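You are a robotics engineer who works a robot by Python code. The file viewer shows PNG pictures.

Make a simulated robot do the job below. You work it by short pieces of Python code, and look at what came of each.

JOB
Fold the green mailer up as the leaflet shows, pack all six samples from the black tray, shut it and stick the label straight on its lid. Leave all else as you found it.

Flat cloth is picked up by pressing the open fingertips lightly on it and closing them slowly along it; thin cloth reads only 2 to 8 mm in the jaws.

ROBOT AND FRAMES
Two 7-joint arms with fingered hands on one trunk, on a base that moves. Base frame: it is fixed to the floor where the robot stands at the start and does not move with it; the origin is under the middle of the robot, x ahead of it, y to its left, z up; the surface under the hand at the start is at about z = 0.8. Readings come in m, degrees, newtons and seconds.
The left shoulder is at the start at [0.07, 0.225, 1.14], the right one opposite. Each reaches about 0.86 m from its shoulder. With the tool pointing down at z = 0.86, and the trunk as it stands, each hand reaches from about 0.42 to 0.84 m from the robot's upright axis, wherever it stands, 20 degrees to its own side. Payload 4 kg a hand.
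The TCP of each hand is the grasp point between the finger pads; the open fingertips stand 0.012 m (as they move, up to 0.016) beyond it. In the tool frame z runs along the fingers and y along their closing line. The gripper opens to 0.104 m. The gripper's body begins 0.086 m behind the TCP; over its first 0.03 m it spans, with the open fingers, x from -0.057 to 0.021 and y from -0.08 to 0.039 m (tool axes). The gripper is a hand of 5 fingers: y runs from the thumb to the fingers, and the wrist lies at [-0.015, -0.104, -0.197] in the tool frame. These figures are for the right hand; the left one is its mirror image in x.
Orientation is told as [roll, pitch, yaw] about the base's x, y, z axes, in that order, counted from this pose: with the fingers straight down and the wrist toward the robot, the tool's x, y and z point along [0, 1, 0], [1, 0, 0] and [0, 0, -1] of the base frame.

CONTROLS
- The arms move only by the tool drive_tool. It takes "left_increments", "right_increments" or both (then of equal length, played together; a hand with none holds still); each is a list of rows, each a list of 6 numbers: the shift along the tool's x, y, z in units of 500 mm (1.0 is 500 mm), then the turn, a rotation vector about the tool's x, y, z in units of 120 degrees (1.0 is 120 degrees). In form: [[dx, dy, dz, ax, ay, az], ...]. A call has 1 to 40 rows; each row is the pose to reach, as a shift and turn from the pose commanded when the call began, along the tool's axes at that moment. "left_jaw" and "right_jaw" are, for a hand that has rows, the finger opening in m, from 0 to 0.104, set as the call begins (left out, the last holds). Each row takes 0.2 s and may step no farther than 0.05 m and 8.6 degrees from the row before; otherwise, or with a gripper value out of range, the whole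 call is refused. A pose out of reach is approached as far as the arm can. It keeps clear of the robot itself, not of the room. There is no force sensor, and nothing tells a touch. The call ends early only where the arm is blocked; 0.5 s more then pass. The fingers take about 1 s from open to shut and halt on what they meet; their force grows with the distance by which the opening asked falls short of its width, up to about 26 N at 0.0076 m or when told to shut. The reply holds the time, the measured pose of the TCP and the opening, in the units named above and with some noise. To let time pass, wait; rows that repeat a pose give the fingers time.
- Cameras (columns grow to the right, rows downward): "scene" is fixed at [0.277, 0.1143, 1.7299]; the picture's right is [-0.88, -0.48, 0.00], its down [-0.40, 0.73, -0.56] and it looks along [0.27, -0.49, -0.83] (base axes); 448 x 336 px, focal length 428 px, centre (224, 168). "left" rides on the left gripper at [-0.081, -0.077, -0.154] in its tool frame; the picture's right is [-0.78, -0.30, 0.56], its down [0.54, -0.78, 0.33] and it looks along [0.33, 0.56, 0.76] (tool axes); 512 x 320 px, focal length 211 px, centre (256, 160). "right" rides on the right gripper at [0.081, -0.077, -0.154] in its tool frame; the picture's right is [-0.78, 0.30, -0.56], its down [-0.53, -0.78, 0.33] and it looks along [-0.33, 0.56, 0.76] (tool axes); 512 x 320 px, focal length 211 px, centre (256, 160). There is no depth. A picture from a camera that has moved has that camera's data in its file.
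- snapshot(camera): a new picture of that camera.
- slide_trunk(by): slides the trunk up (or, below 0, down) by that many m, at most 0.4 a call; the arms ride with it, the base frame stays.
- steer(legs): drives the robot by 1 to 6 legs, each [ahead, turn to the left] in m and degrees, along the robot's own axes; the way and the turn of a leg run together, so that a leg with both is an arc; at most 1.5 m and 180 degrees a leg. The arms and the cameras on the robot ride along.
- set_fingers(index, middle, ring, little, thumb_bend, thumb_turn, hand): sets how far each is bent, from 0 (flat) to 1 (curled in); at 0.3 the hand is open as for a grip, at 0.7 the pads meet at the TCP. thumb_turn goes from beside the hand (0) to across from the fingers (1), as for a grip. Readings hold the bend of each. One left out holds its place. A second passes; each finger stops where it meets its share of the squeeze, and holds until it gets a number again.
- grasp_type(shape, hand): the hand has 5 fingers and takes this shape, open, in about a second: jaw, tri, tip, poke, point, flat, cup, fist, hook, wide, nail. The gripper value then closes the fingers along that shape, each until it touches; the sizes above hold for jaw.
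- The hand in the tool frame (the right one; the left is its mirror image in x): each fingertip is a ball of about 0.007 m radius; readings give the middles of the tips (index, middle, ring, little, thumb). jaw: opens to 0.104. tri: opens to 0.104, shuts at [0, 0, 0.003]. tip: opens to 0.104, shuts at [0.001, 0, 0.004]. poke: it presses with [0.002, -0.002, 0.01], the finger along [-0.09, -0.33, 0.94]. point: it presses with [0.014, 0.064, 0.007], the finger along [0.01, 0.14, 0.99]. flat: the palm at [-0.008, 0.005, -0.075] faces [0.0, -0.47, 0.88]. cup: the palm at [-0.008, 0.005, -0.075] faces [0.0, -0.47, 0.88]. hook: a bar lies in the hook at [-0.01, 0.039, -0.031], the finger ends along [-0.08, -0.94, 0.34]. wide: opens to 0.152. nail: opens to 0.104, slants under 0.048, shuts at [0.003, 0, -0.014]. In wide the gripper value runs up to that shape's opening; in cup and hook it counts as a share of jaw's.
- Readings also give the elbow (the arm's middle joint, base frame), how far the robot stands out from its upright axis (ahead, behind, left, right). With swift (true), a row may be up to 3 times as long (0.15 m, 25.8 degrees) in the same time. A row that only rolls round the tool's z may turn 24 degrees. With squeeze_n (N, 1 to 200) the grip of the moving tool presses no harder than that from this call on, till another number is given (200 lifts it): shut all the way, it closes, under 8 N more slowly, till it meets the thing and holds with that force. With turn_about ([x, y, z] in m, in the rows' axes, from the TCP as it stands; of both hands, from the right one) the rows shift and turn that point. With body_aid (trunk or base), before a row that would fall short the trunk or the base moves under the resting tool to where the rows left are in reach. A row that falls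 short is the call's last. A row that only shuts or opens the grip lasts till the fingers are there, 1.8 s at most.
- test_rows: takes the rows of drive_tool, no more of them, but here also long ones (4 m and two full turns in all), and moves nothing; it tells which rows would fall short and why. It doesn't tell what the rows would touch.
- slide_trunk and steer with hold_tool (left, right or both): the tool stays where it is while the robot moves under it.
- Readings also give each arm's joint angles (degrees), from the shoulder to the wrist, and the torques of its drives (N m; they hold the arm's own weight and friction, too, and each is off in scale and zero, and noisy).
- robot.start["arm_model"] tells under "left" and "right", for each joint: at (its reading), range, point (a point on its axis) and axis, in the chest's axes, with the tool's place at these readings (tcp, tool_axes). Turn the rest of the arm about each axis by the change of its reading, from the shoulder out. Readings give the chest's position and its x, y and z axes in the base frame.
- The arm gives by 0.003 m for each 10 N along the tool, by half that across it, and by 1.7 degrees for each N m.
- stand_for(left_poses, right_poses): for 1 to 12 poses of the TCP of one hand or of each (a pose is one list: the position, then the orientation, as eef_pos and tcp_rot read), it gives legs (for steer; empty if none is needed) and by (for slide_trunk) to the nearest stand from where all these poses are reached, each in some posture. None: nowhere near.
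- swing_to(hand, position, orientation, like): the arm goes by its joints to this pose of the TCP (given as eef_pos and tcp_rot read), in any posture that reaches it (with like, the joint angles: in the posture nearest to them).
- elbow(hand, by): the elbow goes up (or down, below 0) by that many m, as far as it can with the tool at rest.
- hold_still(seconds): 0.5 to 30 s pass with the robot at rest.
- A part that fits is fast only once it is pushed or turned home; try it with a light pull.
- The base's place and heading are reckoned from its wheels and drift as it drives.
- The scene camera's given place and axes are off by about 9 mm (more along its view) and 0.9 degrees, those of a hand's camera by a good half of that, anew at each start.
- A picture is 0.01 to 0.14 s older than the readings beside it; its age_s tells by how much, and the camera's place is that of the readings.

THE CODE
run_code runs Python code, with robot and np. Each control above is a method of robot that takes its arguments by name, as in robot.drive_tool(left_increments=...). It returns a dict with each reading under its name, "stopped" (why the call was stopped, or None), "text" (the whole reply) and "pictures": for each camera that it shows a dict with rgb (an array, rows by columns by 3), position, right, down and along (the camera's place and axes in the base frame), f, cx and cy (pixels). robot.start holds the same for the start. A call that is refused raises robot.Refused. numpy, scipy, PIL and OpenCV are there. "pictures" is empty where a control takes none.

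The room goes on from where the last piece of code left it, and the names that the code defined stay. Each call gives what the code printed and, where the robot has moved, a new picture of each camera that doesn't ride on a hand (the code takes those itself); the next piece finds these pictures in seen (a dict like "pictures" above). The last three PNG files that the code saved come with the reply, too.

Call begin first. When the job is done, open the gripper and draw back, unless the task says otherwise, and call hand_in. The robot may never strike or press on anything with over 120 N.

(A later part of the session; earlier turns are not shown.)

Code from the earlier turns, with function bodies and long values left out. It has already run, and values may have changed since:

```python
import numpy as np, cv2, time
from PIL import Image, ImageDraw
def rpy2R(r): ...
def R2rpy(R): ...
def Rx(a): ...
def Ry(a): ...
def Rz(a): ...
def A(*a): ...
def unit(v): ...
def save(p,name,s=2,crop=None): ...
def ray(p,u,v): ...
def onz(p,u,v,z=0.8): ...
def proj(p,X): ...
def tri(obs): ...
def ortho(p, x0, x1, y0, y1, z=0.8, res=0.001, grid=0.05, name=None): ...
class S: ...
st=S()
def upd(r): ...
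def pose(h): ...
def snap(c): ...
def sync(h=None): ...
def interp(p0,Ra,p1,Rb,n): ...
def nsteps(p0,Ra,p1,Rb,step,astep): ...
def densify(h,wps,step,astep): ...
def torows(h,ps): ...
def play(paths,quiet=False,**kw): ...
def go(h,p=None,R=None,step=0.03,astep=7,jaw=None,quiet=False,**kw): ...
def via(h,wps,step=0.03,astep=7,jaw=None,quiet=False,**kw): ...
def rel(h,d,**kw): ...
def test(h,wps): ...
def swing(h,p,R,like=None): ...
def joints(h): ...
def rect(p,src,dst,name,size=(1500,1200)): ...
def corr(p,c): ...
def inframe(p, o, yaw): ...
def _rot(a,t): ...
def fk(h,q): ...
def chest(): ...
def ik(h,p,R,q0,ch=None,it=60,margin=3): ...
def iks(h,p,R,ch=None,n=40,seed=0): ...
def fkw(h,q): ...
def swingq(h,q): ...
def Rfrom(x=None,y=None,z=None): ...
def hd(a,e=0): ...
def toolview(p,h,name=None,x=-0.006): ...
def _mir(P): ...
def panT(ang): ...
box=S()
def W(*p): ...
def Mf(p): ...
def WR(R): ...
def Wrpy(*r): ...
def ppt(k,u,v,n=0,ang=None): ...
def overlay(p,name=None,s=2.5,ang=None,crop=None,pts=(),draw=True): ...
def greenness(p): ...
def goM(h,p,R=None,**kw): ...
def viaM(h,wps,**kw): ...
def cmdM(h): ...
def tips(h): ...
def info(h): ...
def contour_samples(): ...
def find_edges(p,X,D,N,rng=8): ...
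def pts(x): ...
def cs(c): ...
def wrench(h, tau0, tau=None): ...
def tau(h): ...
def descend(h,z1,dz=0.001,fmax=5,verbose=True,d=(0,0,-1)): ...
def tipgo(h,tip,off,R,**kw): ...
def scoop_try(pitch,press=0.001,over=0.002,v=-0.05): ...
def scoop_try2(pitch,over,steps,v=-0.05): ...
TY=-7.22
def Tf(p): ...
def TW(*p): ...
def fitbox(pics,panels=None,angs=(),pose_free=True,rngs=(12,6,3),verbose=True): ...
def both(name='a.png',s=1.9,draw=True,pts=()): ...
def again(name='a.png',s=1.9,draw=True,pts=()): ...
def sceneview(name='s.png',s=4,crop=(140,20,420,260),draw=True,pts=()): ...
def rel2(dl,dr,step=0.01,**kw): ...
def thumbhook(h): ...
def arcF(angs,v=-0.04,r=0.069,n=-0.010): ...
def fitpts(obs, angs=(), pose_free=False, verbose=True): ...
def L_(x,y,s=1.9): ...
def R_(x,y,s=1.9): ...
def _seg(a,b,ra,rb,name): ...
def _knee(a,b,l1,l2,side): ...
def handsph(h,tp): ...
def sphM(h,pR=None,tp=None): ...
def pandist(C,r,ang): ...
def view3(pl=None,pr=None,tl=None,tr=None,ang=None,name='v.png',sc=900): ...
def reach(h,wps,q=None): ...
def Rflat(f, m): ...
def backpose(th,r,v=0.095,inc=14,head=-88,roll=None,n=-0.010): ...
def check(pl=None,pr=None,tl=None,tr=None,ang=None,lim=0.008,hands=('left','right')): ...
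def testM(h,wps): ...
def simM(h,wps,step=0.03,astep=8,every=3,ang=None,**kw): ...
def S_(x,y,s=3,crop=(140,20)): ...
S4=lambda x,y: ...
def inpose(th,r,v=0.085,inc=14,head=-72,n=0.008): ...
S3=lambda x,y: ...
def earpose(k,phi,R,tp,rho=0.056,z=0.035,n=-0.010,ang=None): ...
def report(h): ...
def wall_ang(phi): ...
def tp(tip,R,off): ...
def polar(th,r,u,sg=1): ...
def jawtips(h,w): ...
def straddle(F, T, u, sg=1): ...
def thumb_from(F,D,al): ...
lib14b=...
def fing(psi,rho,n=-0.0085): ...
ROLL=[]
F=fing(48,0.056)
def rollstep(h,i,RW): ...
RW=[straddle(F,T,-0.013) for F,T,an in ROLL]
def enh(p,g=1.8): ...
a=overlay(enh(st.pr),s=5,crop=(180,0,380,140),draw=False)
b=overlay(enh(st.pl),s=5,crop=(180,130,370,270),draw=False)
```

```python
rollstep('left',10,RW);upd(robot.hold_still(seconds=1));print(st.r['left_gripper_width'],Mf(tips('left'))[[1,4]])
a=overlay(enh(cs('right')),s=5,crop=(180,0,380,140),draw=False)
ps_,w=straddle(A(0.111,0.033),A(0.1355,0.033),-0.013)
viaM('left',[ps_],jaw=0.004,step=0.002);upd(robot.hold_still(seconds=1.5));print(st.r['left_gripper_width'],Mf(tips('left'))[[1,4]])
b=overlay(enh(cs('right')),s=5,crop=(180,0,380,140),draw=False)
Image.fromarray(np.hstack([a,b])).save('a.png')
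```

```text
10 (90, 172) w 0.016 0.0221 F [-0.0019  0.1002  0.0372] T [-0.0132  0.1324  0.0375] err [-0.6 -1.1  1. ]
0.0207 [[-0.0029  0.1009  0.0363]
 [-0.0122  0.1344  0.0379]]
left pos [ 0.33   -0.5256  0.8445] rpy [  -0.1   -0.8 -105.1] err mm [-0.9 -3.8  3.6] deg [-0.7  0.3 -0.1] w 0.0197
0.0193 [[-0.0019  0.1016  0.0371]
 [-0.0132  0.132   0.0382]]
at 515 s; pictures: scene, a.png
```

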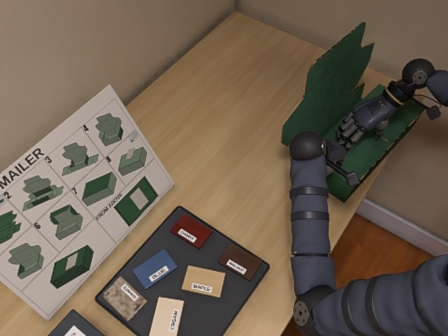

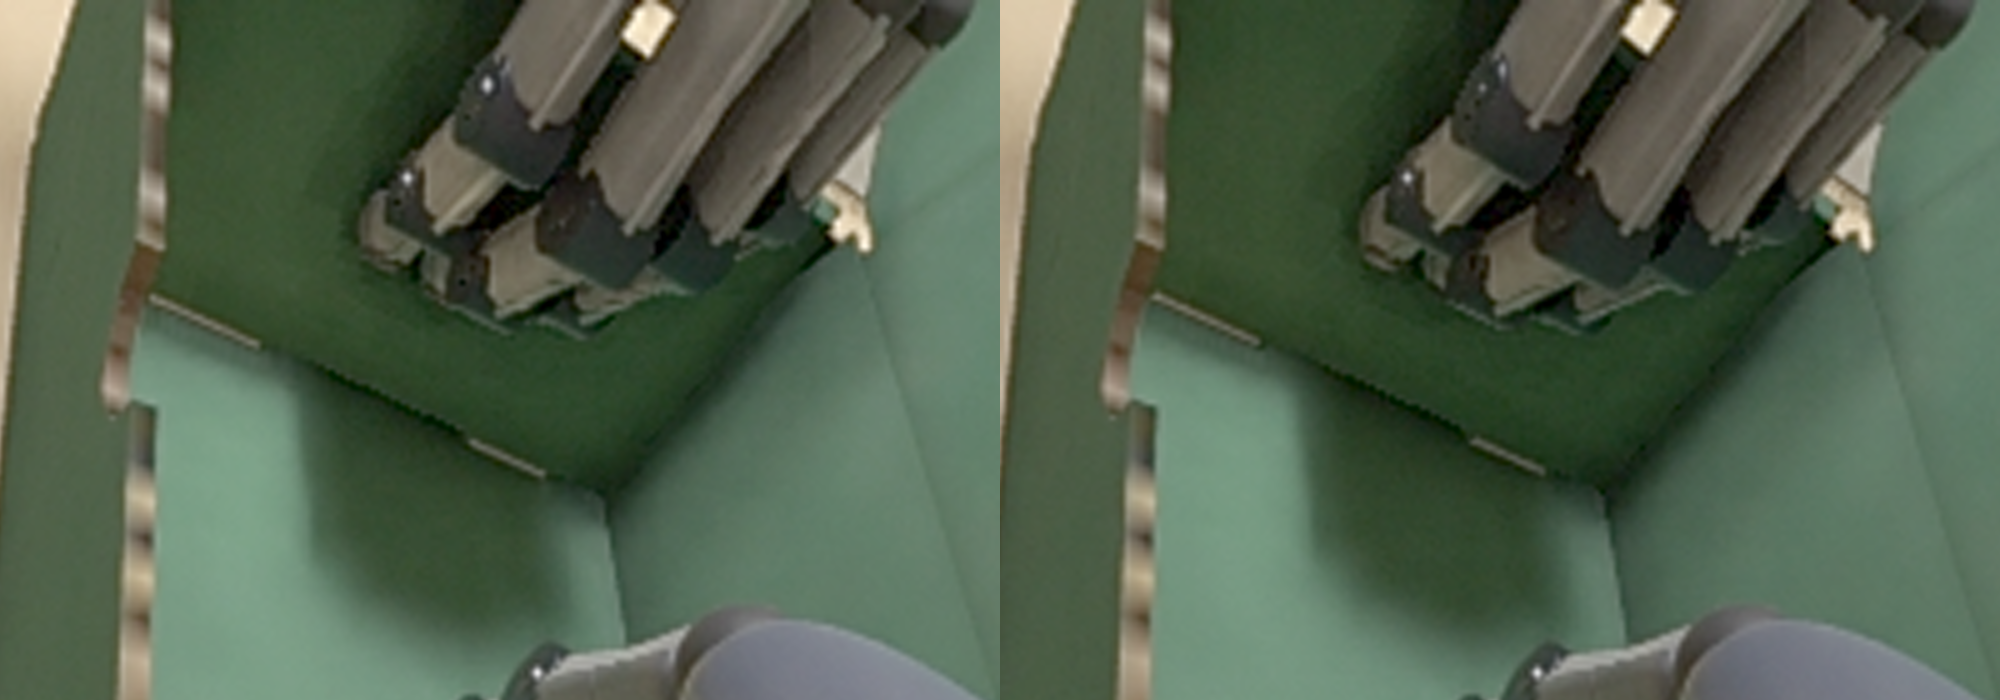

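```python
pr_=cs('right')
for x,y in ((155,295),(262,345),(470,438),(545,472)): print(Mf(onz(pr_,180+x/5,y/5,box.o[2]+0.001)))
print(st.r['left_fingertips'])
ps_,w=straddle(A(0.092,0.036),A(0.138,0.036),-0.013)
viaM('left',[ps_],jaw=w,step=0.003,quiet=True);upd(robot.hold_still(seconds=0.7))
ps_,w=straddle(A(0.090,0.016),A(0.138,0.016),-0.013);print(check(ps_,hands=['left'],ang=dict(box.ang,stripL=80,inL=80)))
viaM('left',[ps_],step=0.004);upd(robot.hold_still(seconds=0.5));print(st.r['left_gripper_width'],Mf(tips('left'))[[1,4]])
a=overlay(enh(cs('right')),s=5,crop=(180,0,380,140),draw=False)
for vf in (0.101,0.111):
    ps_,w=straddle(A(vf,0.0165),A(0.1355,0.0165),-0.013)
    viaM('left',[ps_],jaw=w-0.002 if vf<0.11 else 0.0,step=0.002);upd(robot.hold_still(seconds=1.0));print(st.r['left_gripper_width'],Mf(tips('left'))[[1,4]])
b=overlay(enh(cs('right')),s=5,crop=(180,0,380,140),draw=False)
Image.fromarray(np.hstack([a,b])).save('a.png')
```

```text
[-0.0552  0.0989  0.001 ]
[-0.0292  0.0985  0.001 ]
[0.0319 0.099  0.001 ]
[0.0582 0.099  0.001 ]
[[-0.0059, 0.0168, 0.0038], [0.0114, 0.0178, 0.0033], [0.027, 0.0174, 0.0001], [0.0426, 0.0153, -0.012], [0.0, -0.0125, 0.0018]]
LR 52(m1,m1) | l-feL:tT-2,t2+2 | l-sideL:tT+1,t2+5,t0+6 | l-stripL:t0+7 | l-inL:mT-6,iT-6,rT-5,i2-4
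left pos [ 0.3289 -0.5318  0.8231] rpy [  -0.3   -0.2 -105. ] err mm [ 0.4 -1.  -0.8] deg [-0.1  0.3 -0. ] w 0.0319
0.0304 [[-0.001   0.0905  0.015 ]
 [-0.0113  0.1374  0.0155]]
left pos [ 0.33   -0.5256  0.8222] rpy [  -0.4    0.  -105.1] err mm [ 0.4  1.1 -2.2] deg [ 0.1  0.4 -0.1] w 0.0224
0.0206 [[-0.0017  0.1033  0.0148]
 [-0.0126  0.1339  0.0163]]
left pos [ 0.3307 -0.5224  0.8209] rpy [  -0.4    0.  -105.1] err mm [-0.2 -0.6 -3.5] deg [ 0.1  0.4 -0.1] w 0.0109
0.0109 [[-0.003   0.1115  0.0135]
 [-0.014   0.1309  0.0154]]
at 523 s; pictures: scene, a.png
```

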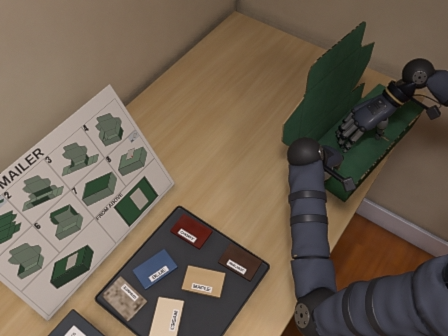

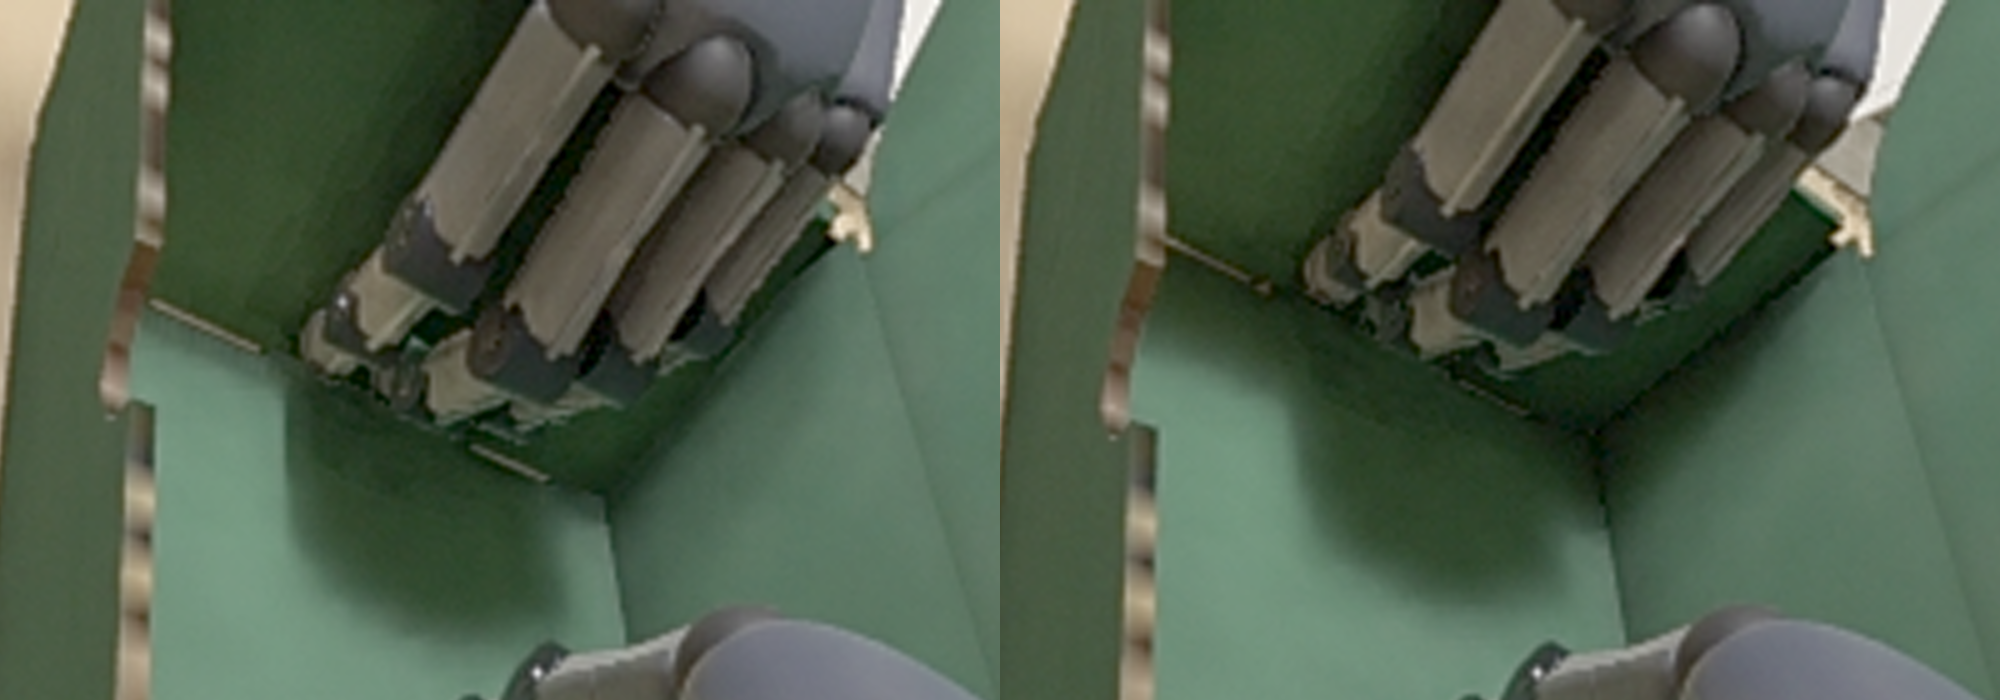

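```python
go('left',jaw=0.05,quiet=True);upd(robot.hold_still(seconds=1))
rel('left',(0,0,0.10),step=0.02,quiet=True)
goM('left',A(-0.03,0.10,0.15),rpy2R([0,-5,-50]))
box.ang.update(sideL=90,stripL=90,inL=90,feL=90,beL=90,front=89,back=89)
both();fitbox([st.pl,st.pr,cs('scene')],['base','sideR','inR','wingL','wingR','tuck','lid'],angs=['lid']);again()
overlay(enh(st.pr),'b.png',s=6,crop=(180,0,380,140),draw=False);
```

```text
left pos [ 0.3098 -0.5412  0.9539] rpy [ -0.2  -5.  -64.6] err mm [ 1.4 -1.3 -0.5] deg [-0.1  0.2  0.4] w 0.0496
box T [-0.1503 -0.0323  0.    ] yaw -7.39 {'front': 89, 'back': 89, 'lid': -3.3, 'feL': 90, 'beL': 90, 'sideL': 90, 'stripL': 90, 'inL': 90} [25, 1, 101] med 0.46
at 529 s; pictures: scene, a.png, b.png
```

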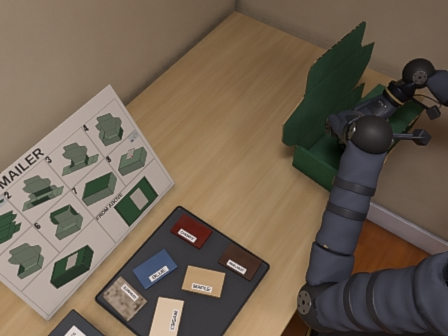

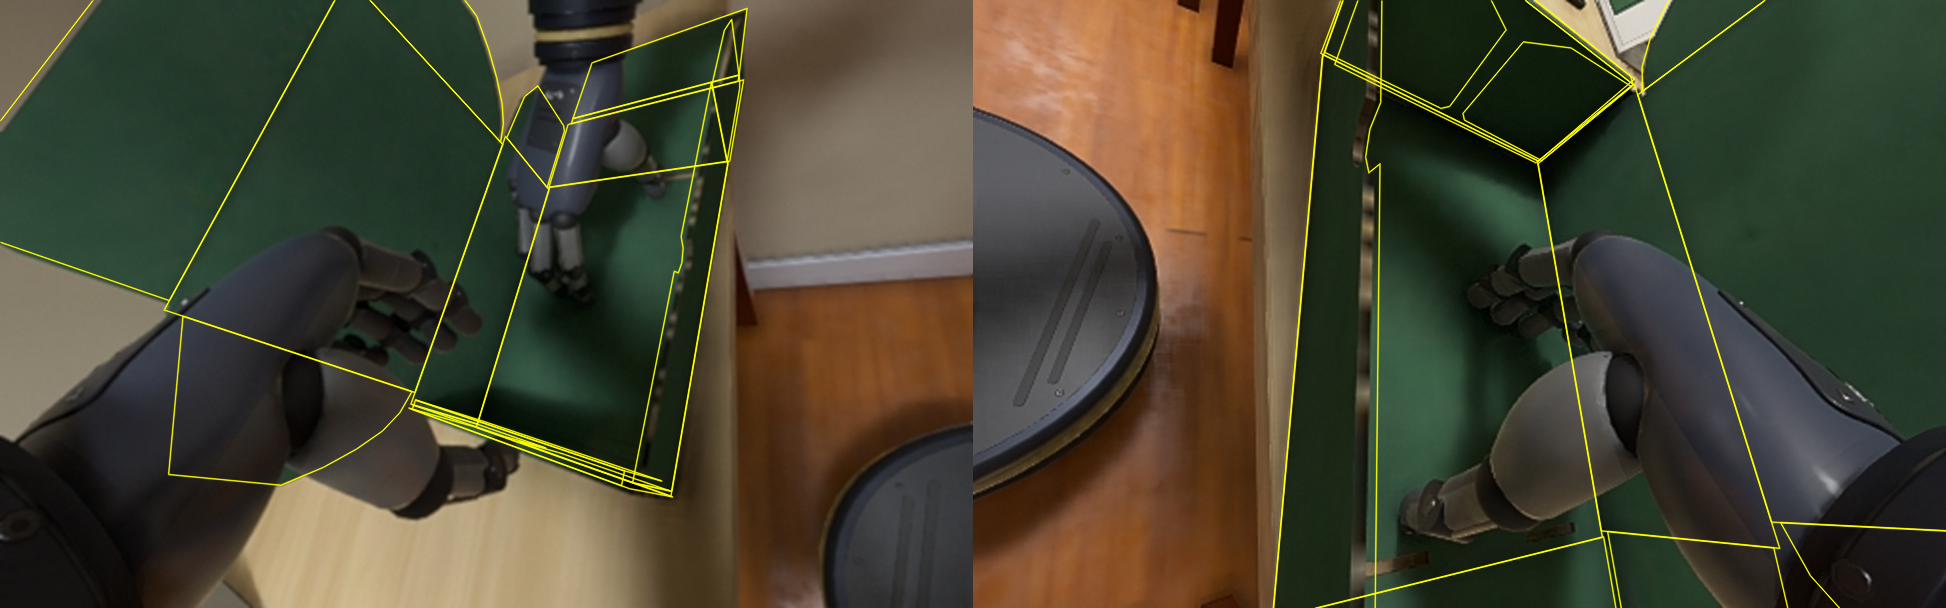

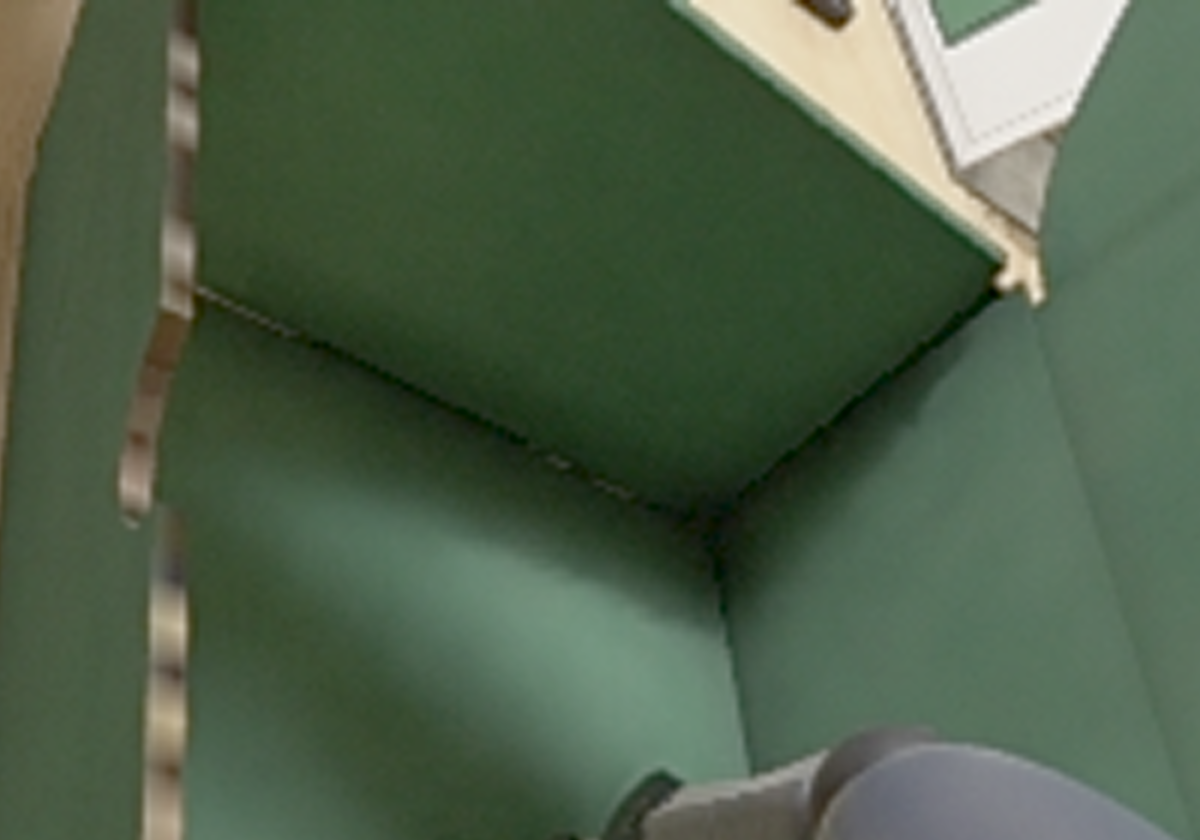

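```python
for x,y in ((195,288),(290,333),(545,455),(630,493),(712,528),(400,385)): print(Mf(onz(st.pr,180+x/6,y/6,box.o[2])))
a=ortho(inframe(enh(st.pr),box.o,box.yaw),-0.09,0.1,-0.15,0.15,0,0.00025,grid=0.02,name='a.png')
```

```text
[-0.0503  0.119   0.    ]
[-0.0306  0.1192  0.    ]
[0.0321 0.1193 0.    ]
[0.0573 0.1202 0.    ]
[0.0842 0.1217 0.    ]
[-0.0055  0.1194  0.    ]
at 529 s; pictures: a.png
```

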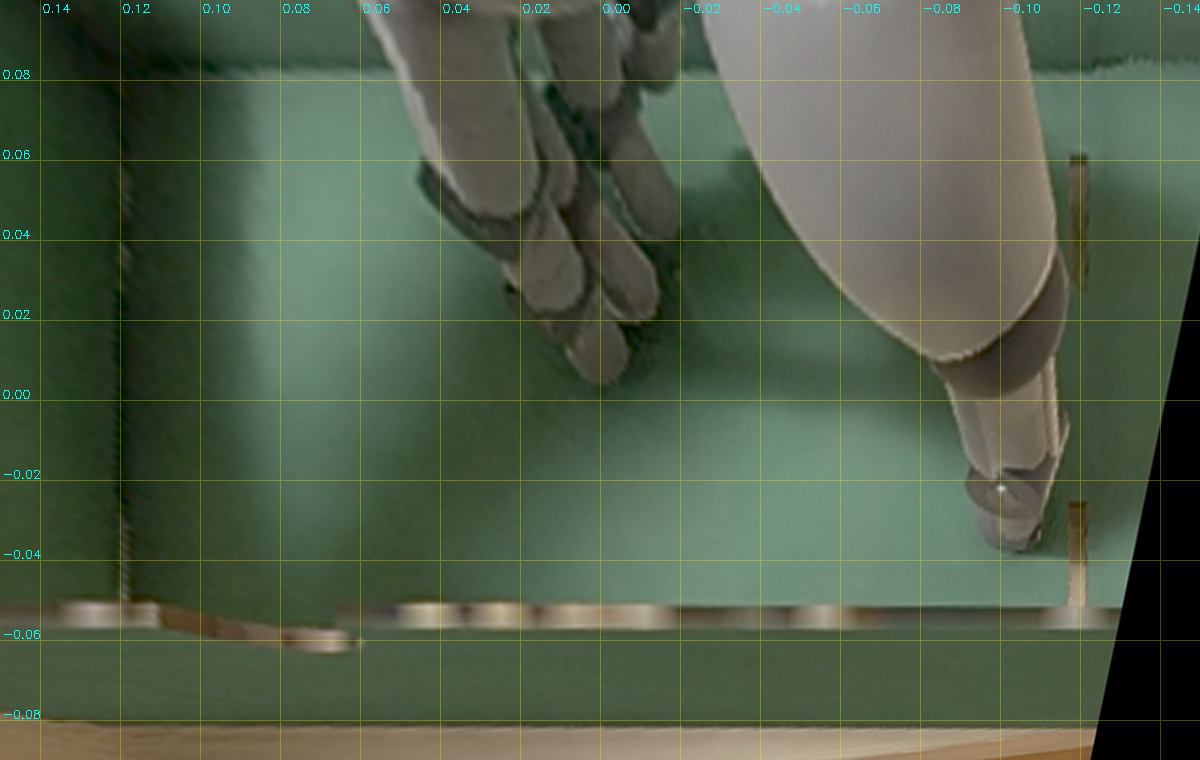

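```python
rel('right',(0,0,0.11),quiet=True);goM('right',A(-0.08,-0.12,0.16),rpy2R([0,-5,30]));
ps_,w=straddle(A(0.095,0.05),A(0.152,0.05),-0.013)
goM('left',ps_[0]+A(0,0,0.07),ps_[1],jaw=w,quiet=True);goM('left',ps_[0],step=0.015,quiet=True)
go('left',jaw=0.0,quiet=True);upd(robot.hold_still(seconds=0.7));print(st.r['left_gripper_width'])
def carry(h,Tpos,Tyaw,lift=0.003,step=0.015):
    pm,Rm=cmdM(h);o0,y0=box.o.copy(),box.yaw;o1=TW(*Tpos,0);y1=TY+Tyaw;wps=[]
    n=int(np.linalg.norm(o1-o0)/0.03)+2
    for t,dz in [(0,lift)]+[(t,lift) for t in np.linspace(0,1,n)[1:]]+[(1,0)]:
        M=Rz(y0+(y1-y0)*t);wps.append((o0+(o1-o0)*t+M@pm+A(0,0,dz),M@Rm))
    ok=via(h,wps,step=step);box.o,box.yaw=o1,y1;return ok
carry('left',(-0.09,0.16),-3)
both();fitbox([st.pl,st.pr,cs('scene')],['base','sideR','inR','wingL','wingR','tuck','lid'],angs=['lid'],rngs=(20,10,5,3));again()
```

```text
right pos [ 0.2001 -0.745   0.9644] rpy [ 0.3 -5.1 15.5] err mm [-3.  -0.4  0. ] deg [ 0.3 -0.   0.1] w 0.0912
0.0018
left pos [ 0.4059 -0.3441  0.8595] rpy [  -0.1   -0.3 -100.3] err mm [ 2.1 -2.5  1.6] deg [-0.3  0.2 -0.1] w 0.002
box T [-0.0821  0.1607  0.    ] yaw 2.72 {'front': 89, 'back': 89, 'lid': -3.4, 'feL': 90, 'beL': 90, 'sideL': 90, 'stripL': 90, 'inL': 90} [42, 45, 98] med 0.34
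at 541 s; pictures: scene, a.png
```

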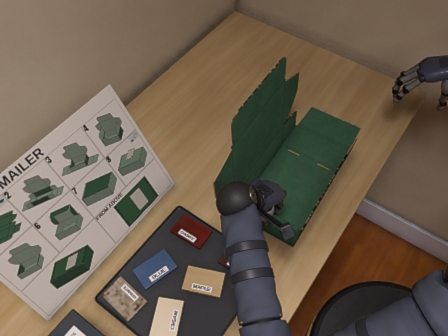

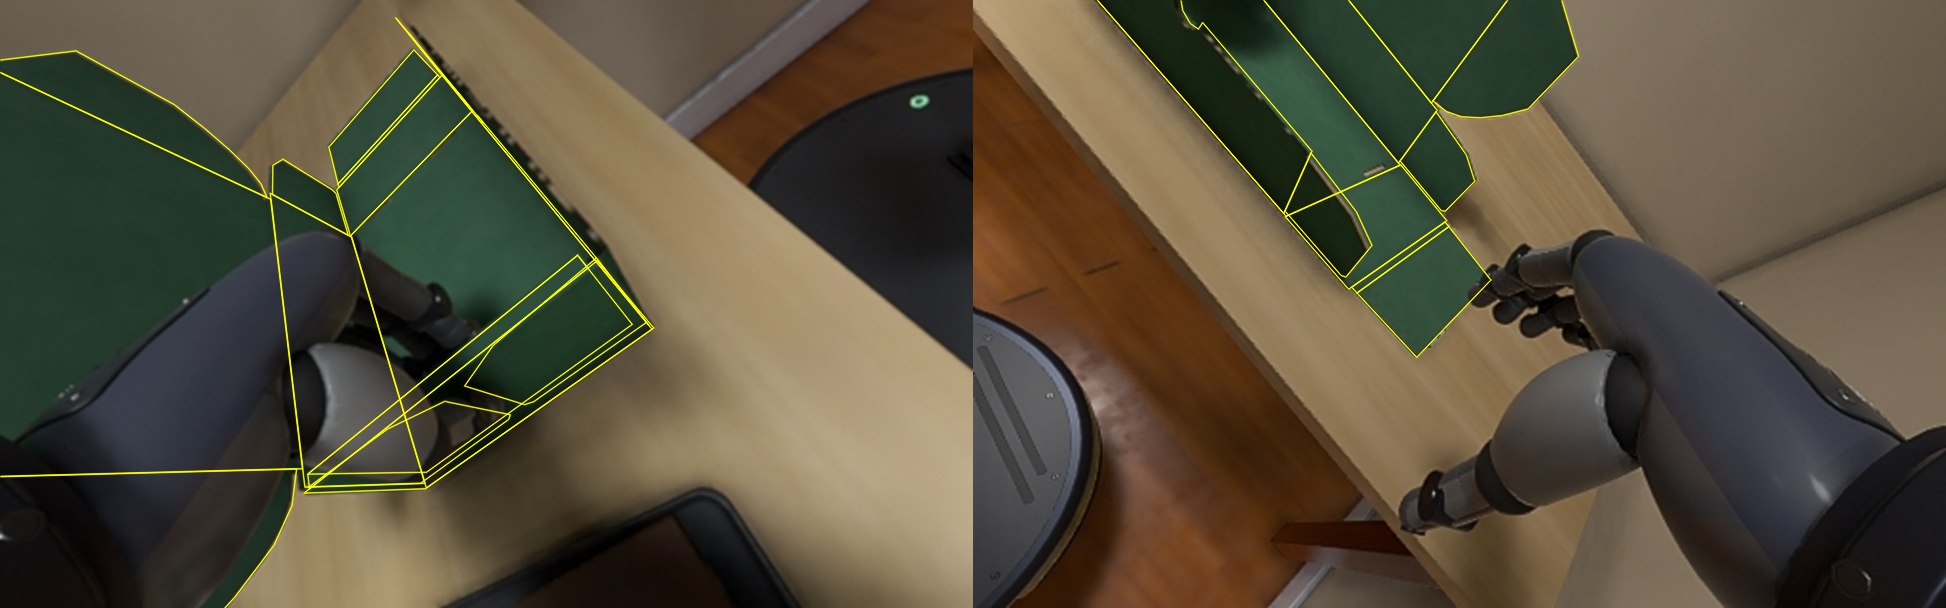

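```python
carry('left',(-0.085,0.16),-11)
go('left',jaw=0.045,quiet=True);upd(robot.hold_still(seconds=0.6));rel('left',(0,0,0.065),quiet=True)
both();UP=['base','sideR','inR','wingL','wingR','tuck','lid'];fitbox([st.pl,st.pr,cs('scene')],UP,angs=['lid'],rngs=(20,10,5,3));again()
upd(robot.grasp_type(shape='point',hand='right'));upd(robot.hold_still(seconds=2));TPR=np.array(st.r['right_fingertips']);print(TPR)
PL=(A(-0.015,0.005,0.0055),rpy2R([0,0,-65]))
Rb=rpy2R([0,-25,88]);Rf=rpy2R([0,-25,70])
for k,R in (('beR',Rb),('feR',Rf)):
    for phi in (-14,0,60,125):
        a=dict(box.ang);a[k]=max(phi,0);ps_=earpose(k,phi,R,TPR[0]);q,e,el=reach('right',[ps_])[0]
        print(k,phi,np.round(q),round(e,4),el,check(PL,ps_,tl=jawtips('left',0.09),ang=a))
```

```text
left pos [ 0.4307 -0.3484  0.8596] rpy [   0.    -0.1 -113.7] err mm [ 0.4 -2.6  1.7] deg [-0.1  0.   0.2] w 0.0013
box T [-0.0761  0.1611  0.    ] yaw -7.81 {'front': 89, 'back': 89, 'lid': -3.2, 'feL': 90, 'beL': 90, 'sideL': 90, 'stripL': 90, 'inL': 90} [41, 48, 87] med 0.38
[[ 0.0137  0.0631  0.0004]
 [-0.0089 -0.0068 -0.0577]
 [-0.0251 -0.0102 -0.063 ]
 [-0.0365 -0.0103 -0.0668]
 [ 0.017   0.0309 -0.0268]]
beR -14 [  54.   14.  -23.   19.   90.  -87. -109.] 0.0002 [-0.2808 -0.1722  0.258 ] LR 134(m1,iT) | l-base:iT-6,mT-6,tT-5,rT-2 | l-table:iT-3
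beR 0 [  48.   17.  -23.   31.   90.  -87. -104.] 0.0003 [-0.3069 -0.1848  0.2331] LR 131(m1,iT) | l-base:iT-6,mT-6,tT-5,rT-2 | l-table:iT-3 | r-beR:i2-1,iT+0,i1+1
beR 60 [ 33.  22. -21.  59.  91. -84. -92.] 0.0002 [-0.3768 -0.2006  0.1832] LR 95(m1,iT) | l-base:iT-6,mT-6,tT-5,rT-2 | l-table:iT-3 | r-beR:iT+0,i2+3
beR 125 [ 30.  19. -25.  65.  90. -79. -86.] 0.0 [-0.3804 -0.1819  0.1709] LR 34(m1,iT) | l-base:iT-6,mT-6,tT-5,rT-2 | l-table:iT-3 | r-beR:iT+0,i2+3 | r-wingR:l1+5,r1+7,palm+7
feR -14 [-11.  30.  -2. 107.  87. -68. -74.] 0.0002 [-0.5997 -0.2059  0.1479] LR 155(i2,iT) | l-base:iT-6,mT-6,tT-5,rT-2 | l-table:iT-3
feR 0 [ -8.  30.  -3. 104.  87. -68. -75.] 0.0002 [-0.587  -0.2087  0.1468] LR 151(i2,iT) | l-base:iT-6,mT-6,tT-5,rT-2 | l-table:iT-3 | r-feR:iT+0,i2+1,i1+6
feR 60 [  2.  28.  -9.  97.  85. -68. -72.] 0.0001 [-0.5317 -0.2062  0.1407] LR 110(m1,iT) | l-base:iT-6,mT-6,tT-5,rT-2 | l-table:iT-3 | r-feR:iT+0,i2+4
feR 125 [  5.  24. -17.  98.  79. -62. -66.] 0.0 [-0.5135 -0.1896  0.1332] LR 51(i2,iT) | l-base:iT-6,mT-6,tT-5,rT-2 | l-table:iT-3 | r-feR:iT+0,i2+2
at 549 s; pictures: scene, a.png
```

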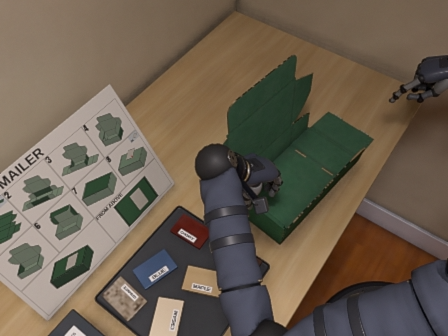

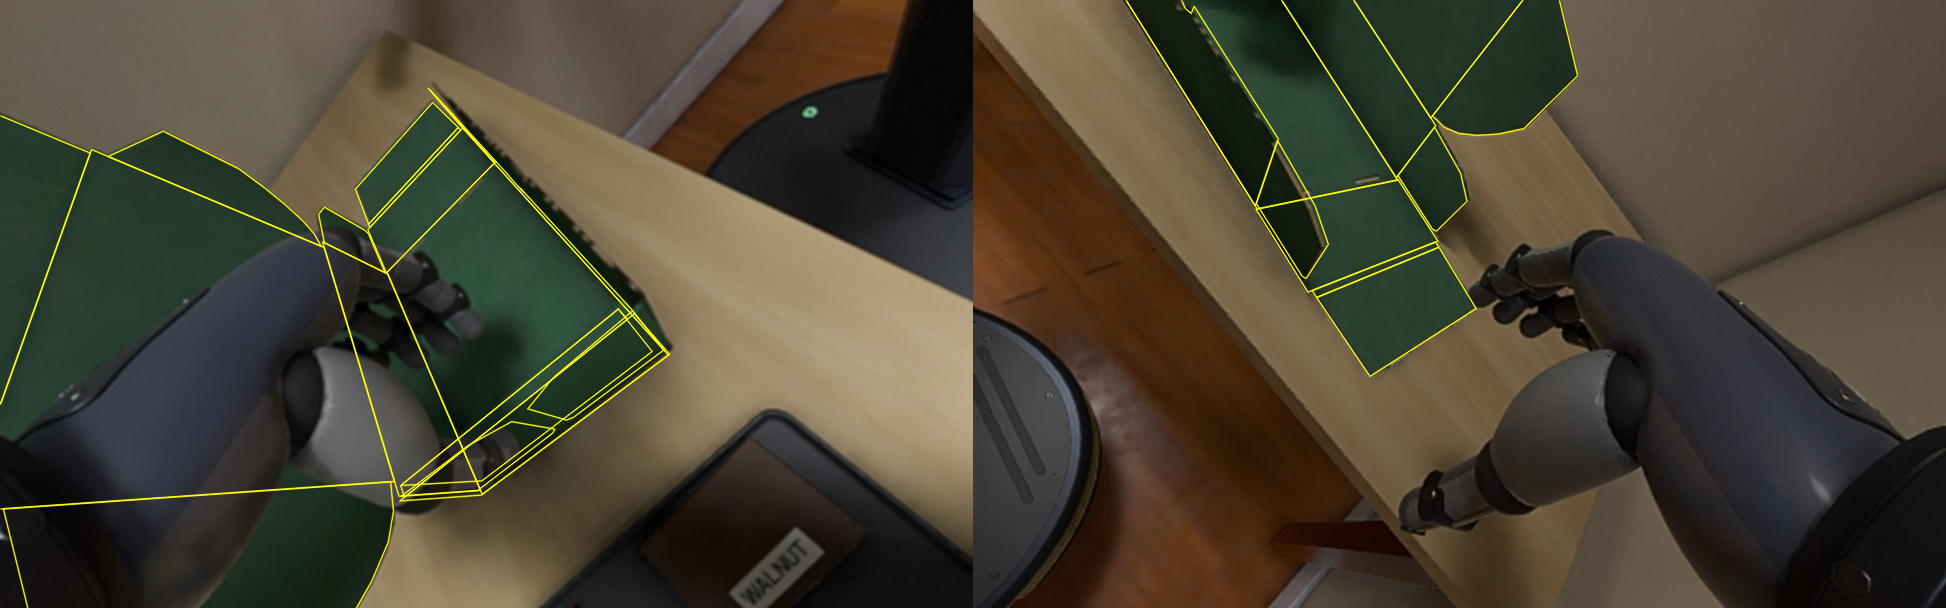

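```python
box.ang['front']=87
e0=earpose('feR',-14,Rf,TPR[0])
goM('right',e0[0]+A(0,-0.03,0.13),Rf,step=0.04);goM('left',PL[0]+A(0,0,0.155),PL[1],jaw=0.09,quiet=True)
r=upd(robot.slide_trunk(by=-0.04));sync();print(chest()[0]);info('right');info('left')
goM('left',PL[0]+A(0,0,0.01),PL[1],step=0.02,quiet=True);goM('left',PL[0],step=0.002)
viaM('right',[e0]);info('right')
def fwall(phi):
    a=dict(box.ang);a['front']=np.interp(phi,[0,20],[87,90]);return a
viaM('right',[earpose('feR',a,Rf,TPR[0],ang=fwall(a)) for a in range(-5,126,10)],step=0.01);box.ang['feR']=120;box.ang['front']=90
both('b.png')
viaM('right',[earpose('feR',a,Rf,TPR[0]) for a in range(115,54,-15)],step=0.015);box.ang['feR']=85
both()
```

```text
right pos [ 0.2291 -0.6921  0.9416] rpy [ -0.1 -25.1  55.2] err mm [-1.1 -0.  -0.2] deg [ 0.  -0.1  0.2] w 0.0963
[-0.0697 -0.3854  1.1999]
right q [ -7.  32.  12. 121.  90. -82. -56.] elbowM [-0.4466 -0.4491  0.1159] tcpM [-0.1152 -0.264   0.0973]
left q [ 36.  30. -37. 116.  58. -84.  -8.] elbowM [-0.2069  0.3205  0.1711] tcpM [-0.0151  0.003   0.121 ]
left pos [ 0.3961 -0.4577  0.8141] rpy [  0.2  -0.7 -80.1] err mm [ 0.7 -0.3  4.2] deg [-0.7 -0.3 -0.1] w 0.0898
right pos [ 0.2388 -0.6648  0.8134] rpy [  0.  -25.   55.1] err mm [ 0.9 -1.7  1.6] deg [ 0.  -0.   0.1] w 0.0963
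right q [-10.  25.   4. 112.  83. -76. -68.] elbowM [-0.4676 -0.4165  0.0988] tcpM [-0.1125 -0.2359  0.009 ]
right pos [ 0.3336 -0.6132  0.8137] rpy [ -0.  -25.2  55. ] err mm [ 2.  -3.5  0.6] deg [ 0.2 -0.1  0. ] w 0.0963
right pos [ 0.3043 -0.6709  0.8126] rpy [ -0.1 -25.1  55.1] err mm [ 0.4 -2.1 -0.5] deg [ 0.  -0.1  0.1] w 0.0002
at 564 s; pictures: scene, b.png, a.png
```

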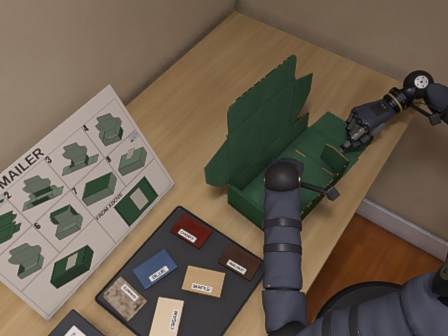

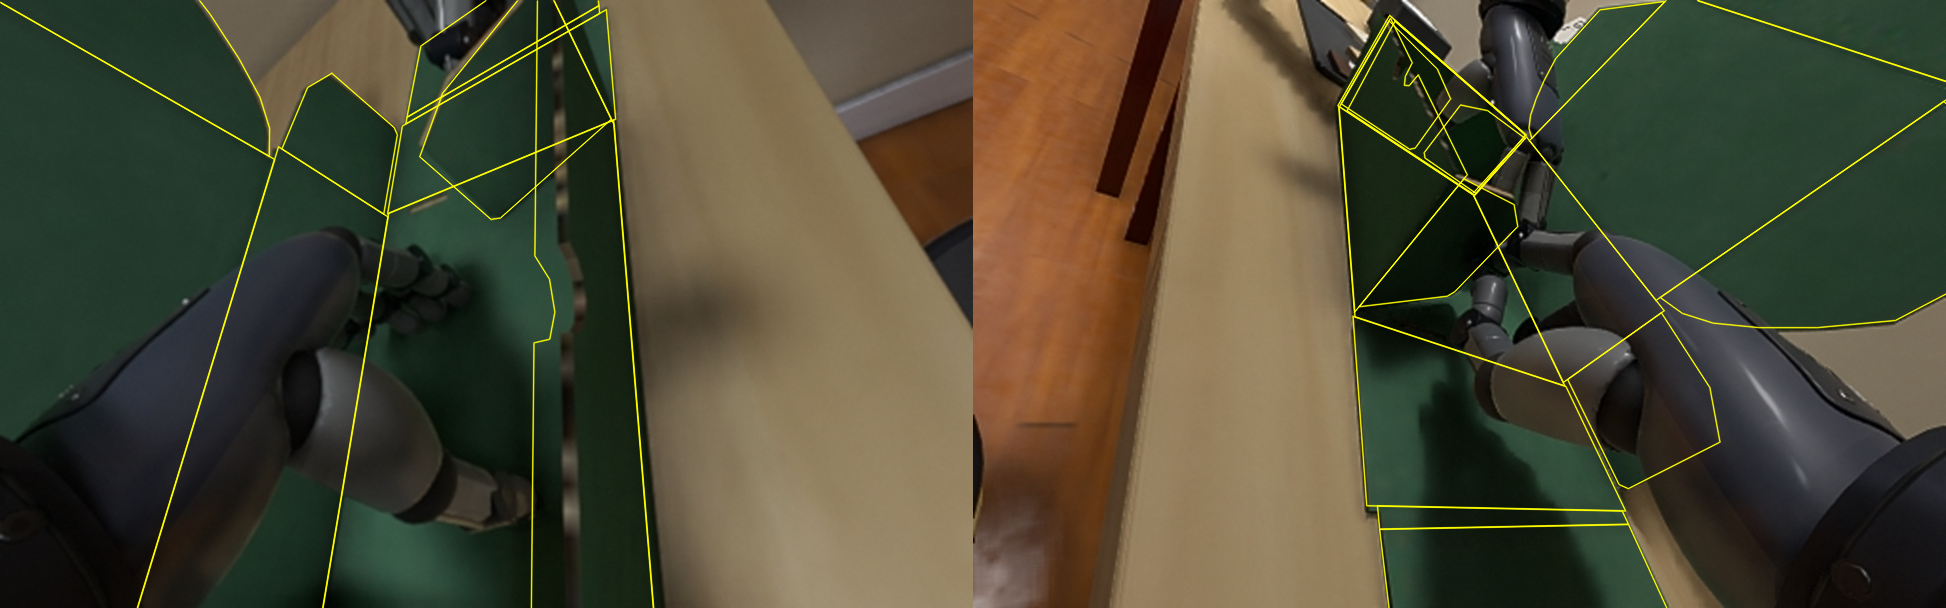

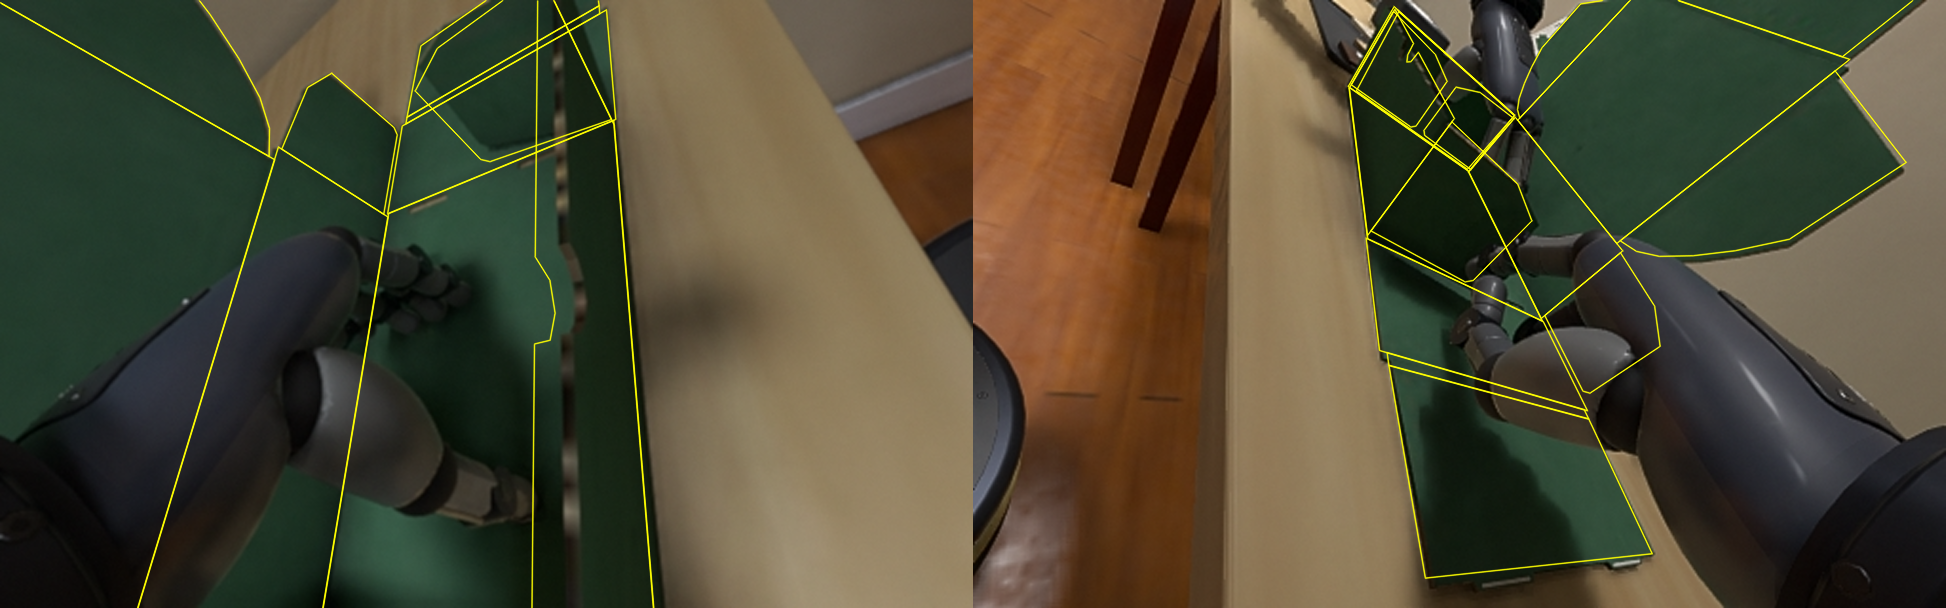

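```python
box.ang['front']=86;box.ang['feR']=84
e0=earpose('beR',-16,Rb,TPR[0])
wps=[(A(-0.02,-0.30,0.05),Rf),(e0[0]+A(0,-0.05,0.015),Rb),e0]
print(testM('right',wps));simM('right',wps,every=3)
viaM('right',wps);info('right')
viaM('right',[earpose('beR',a,Rb,TPR[0]) for a in list(range(-5,116,10))+[124]],step=0.01);box.ang['beR']=120
viaM('right',[earpose('beR',a,Rb,TPR[0]) for a in range(115,54,-15)],step=0.015);box.ang['beR']=85
goM('right',A(-0.03,-0.33,0.07),rpy2R([0,-15,75]))
both();fitbox([st.pl,st.pr,cs('scene')],UP,angs=['lid']);again()
```

```text
every row is in reach
0 [  4.  25.  -0. 101.  83. -78. -67.]  [-0.52 -0.2   0.1 ] LR 129(m1,iT)
3 [  9.  30.   4.  96.  89. -84. -68.]  [-0.5  -0.23  0.11] LR 181(m1,iT)
6 [ 32.  26.  -8.  66.  88. -91. -83.]  [-0.39 -0.22  0.15] LR 169(m1,iT) | r-WALL:wrist+26
9 [  51.   17.  -16.   33.   84.  -93. -100.]  [-0.3  -0.19  0.21] LR 156(m1,iT)
10 [ 49.  15. -16.  35.  84. -91. -98.]  [-0.3  -0.18  0.2 ] LR 135(m1,iT)
right pos [ 0.4637 -0.7244  0.8132] rpy [  0.3 -25.1  72.7] err mm [ 0.2 -2.4  0.5] deg [ 0.2  0.2 -0.1] w 0.0002
right q [ 50.  15. -16.  33.  83. -91. -99.] elbowM [-0.1695 -0.3655  0.2021] tcpM [ 0.1201 -0.2352  0.0088]
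right pos [ 0.4075 -0.6302  0.8152] rpy [  0.2 -25.1  73.1] err mm [-0.8  0.2  1.2] deg [0.1 0.1 0.2] w 0.0002
right pos [ 0.4055 -0.6973  0.8144] rpy [  0.1 -25.1  73.1] err mm [ 2.1 -2.6  0.6] deg [0.1 0.1 0.2] w 0.0962
right pos [ 0.2957 -0.7806  0.874 ] rpy [ -0.2 -15.1  60.1] err mm [ 1.6 -3.5 -0.4] deg [-0.  -0.2  0.1] w 0.0962
box T [-0.0769  0.1596  0.    ] yaw -7.24 {'front': 86, 'back': 89, 'lid': -3.5, 'feL': 90, 'beL': 90, 'sideL': 90, 'stripL': 90, 'inL': 90, 'feR': 84, 'beR': 85} [14, 37, 116] med 0.41
at 574 s; pictures: scene, a.png
```

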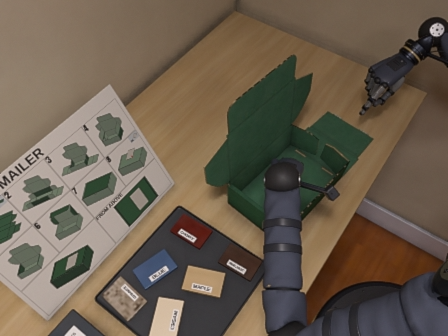

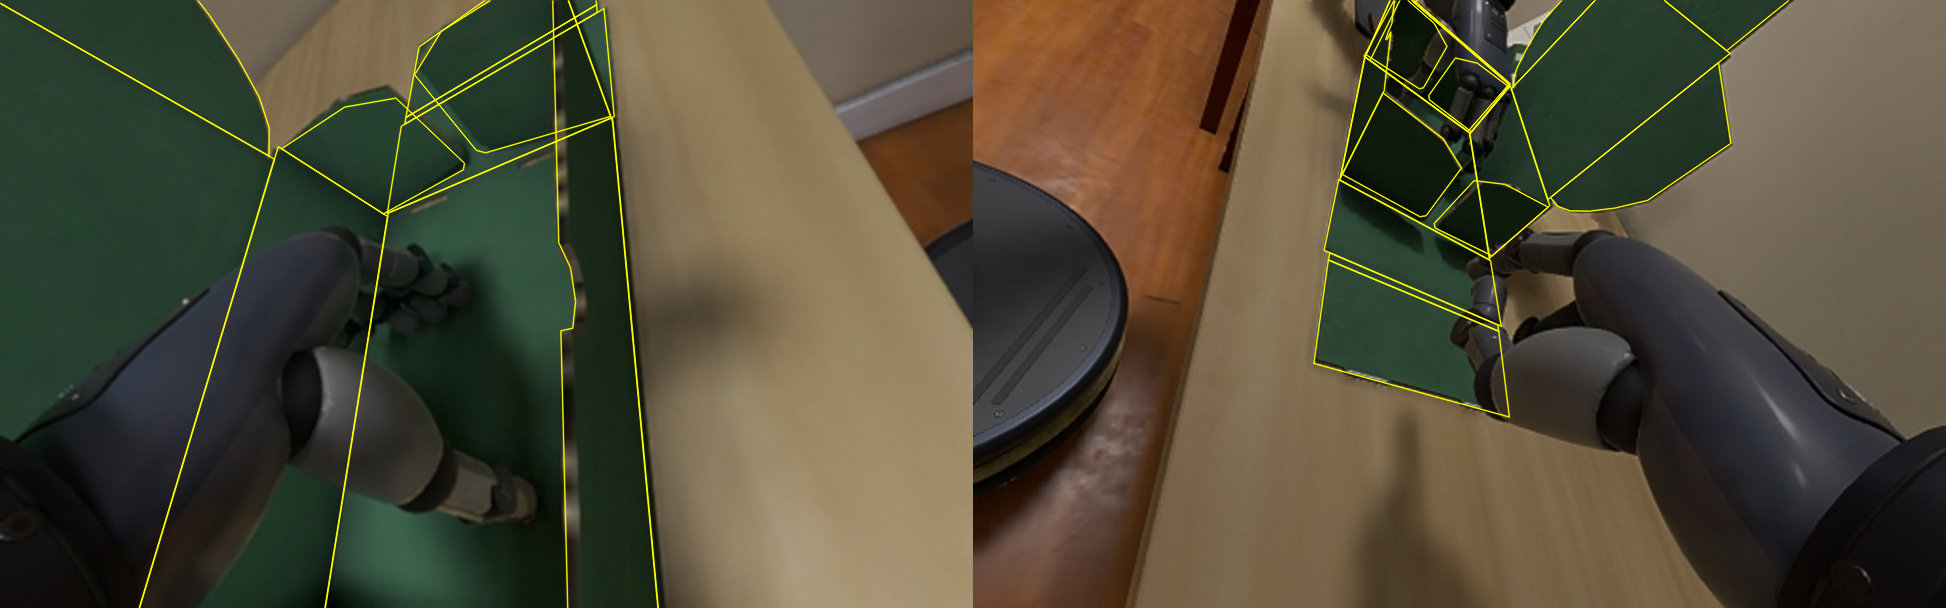

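```python
box.ang['beR']=81
TH=thumbhook('right');upd(robot.hold_still(seconds=2));print(st.r['right_fingertips'])
Rs=rpy2R([0,-10,85])
viaM('right',[tp((-0.02,-0.325,0.03),Rs,TH)]);print(check(hands=['right']))
rel('left',(0,0,0.11),quiet=True)
ps_,w=straddle(A(0.097,0.062),A(0.150,0.062),-0.005)
goM('left',ps_[0]+A(0,0,0.05),ps_[1],jaw=w,quiet=True);upd(robot.hold_still(seconds=0.5));goM('left',ps_[0],step=0.015,quiet=True)
go('left',jaw=0.0,quiet=True);upd(robot.hold_still(seconds=0.7));print(st.r['left_gripper_width'])
piv=A(0,0.1285,-0.003);pg=ps_[0]-A(0,0,0.0035)
tilt=lambda a:(piv+Rx(-a)@(pg-piv),Rx(-a)@ps_[1])
viaM('left',[tilt(0),tilt(4),tilt(8)],step=0.002,astep=1)
both();sceneview(s=3,crop=(180,30,408,260))
```

```text
[[0.0109, 0.094, -0.0222], [-0.01, 0.0747, -0.0064], [-0.03, 0.0659, -0.0121], [-0.0473, 0.0536, -0.026], [0.0004, -0.0283, -0.0143]]
[[0.0111, 0.0966, -0.0242], [-0.0092, 0.1036, -0.0185], [-0.0318, 0.0949, -0.0222], [-0.0531, 0.0752, -0.0358], [0.0004, -0.0283, -0.0143]]
right pos [ 0.3184 -0.7501  0.8261] rpy [ 0.2 -9.6 70.5] err mm [ 0.8 -1.4  0.9] deg [-0.3  0.3 -0. ] w 0.1093
LR 131(m1,mT)
0.0017
left pos [ 0.4355 -0.3378  0.8686] rpy [   0.5   -8.  -104.2] err mm [-0.4  0.   2.1] deg [-0.1 -0.5  0.3] w 0.0012
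at 593 s; pictures: scene, a.png, s.png
```

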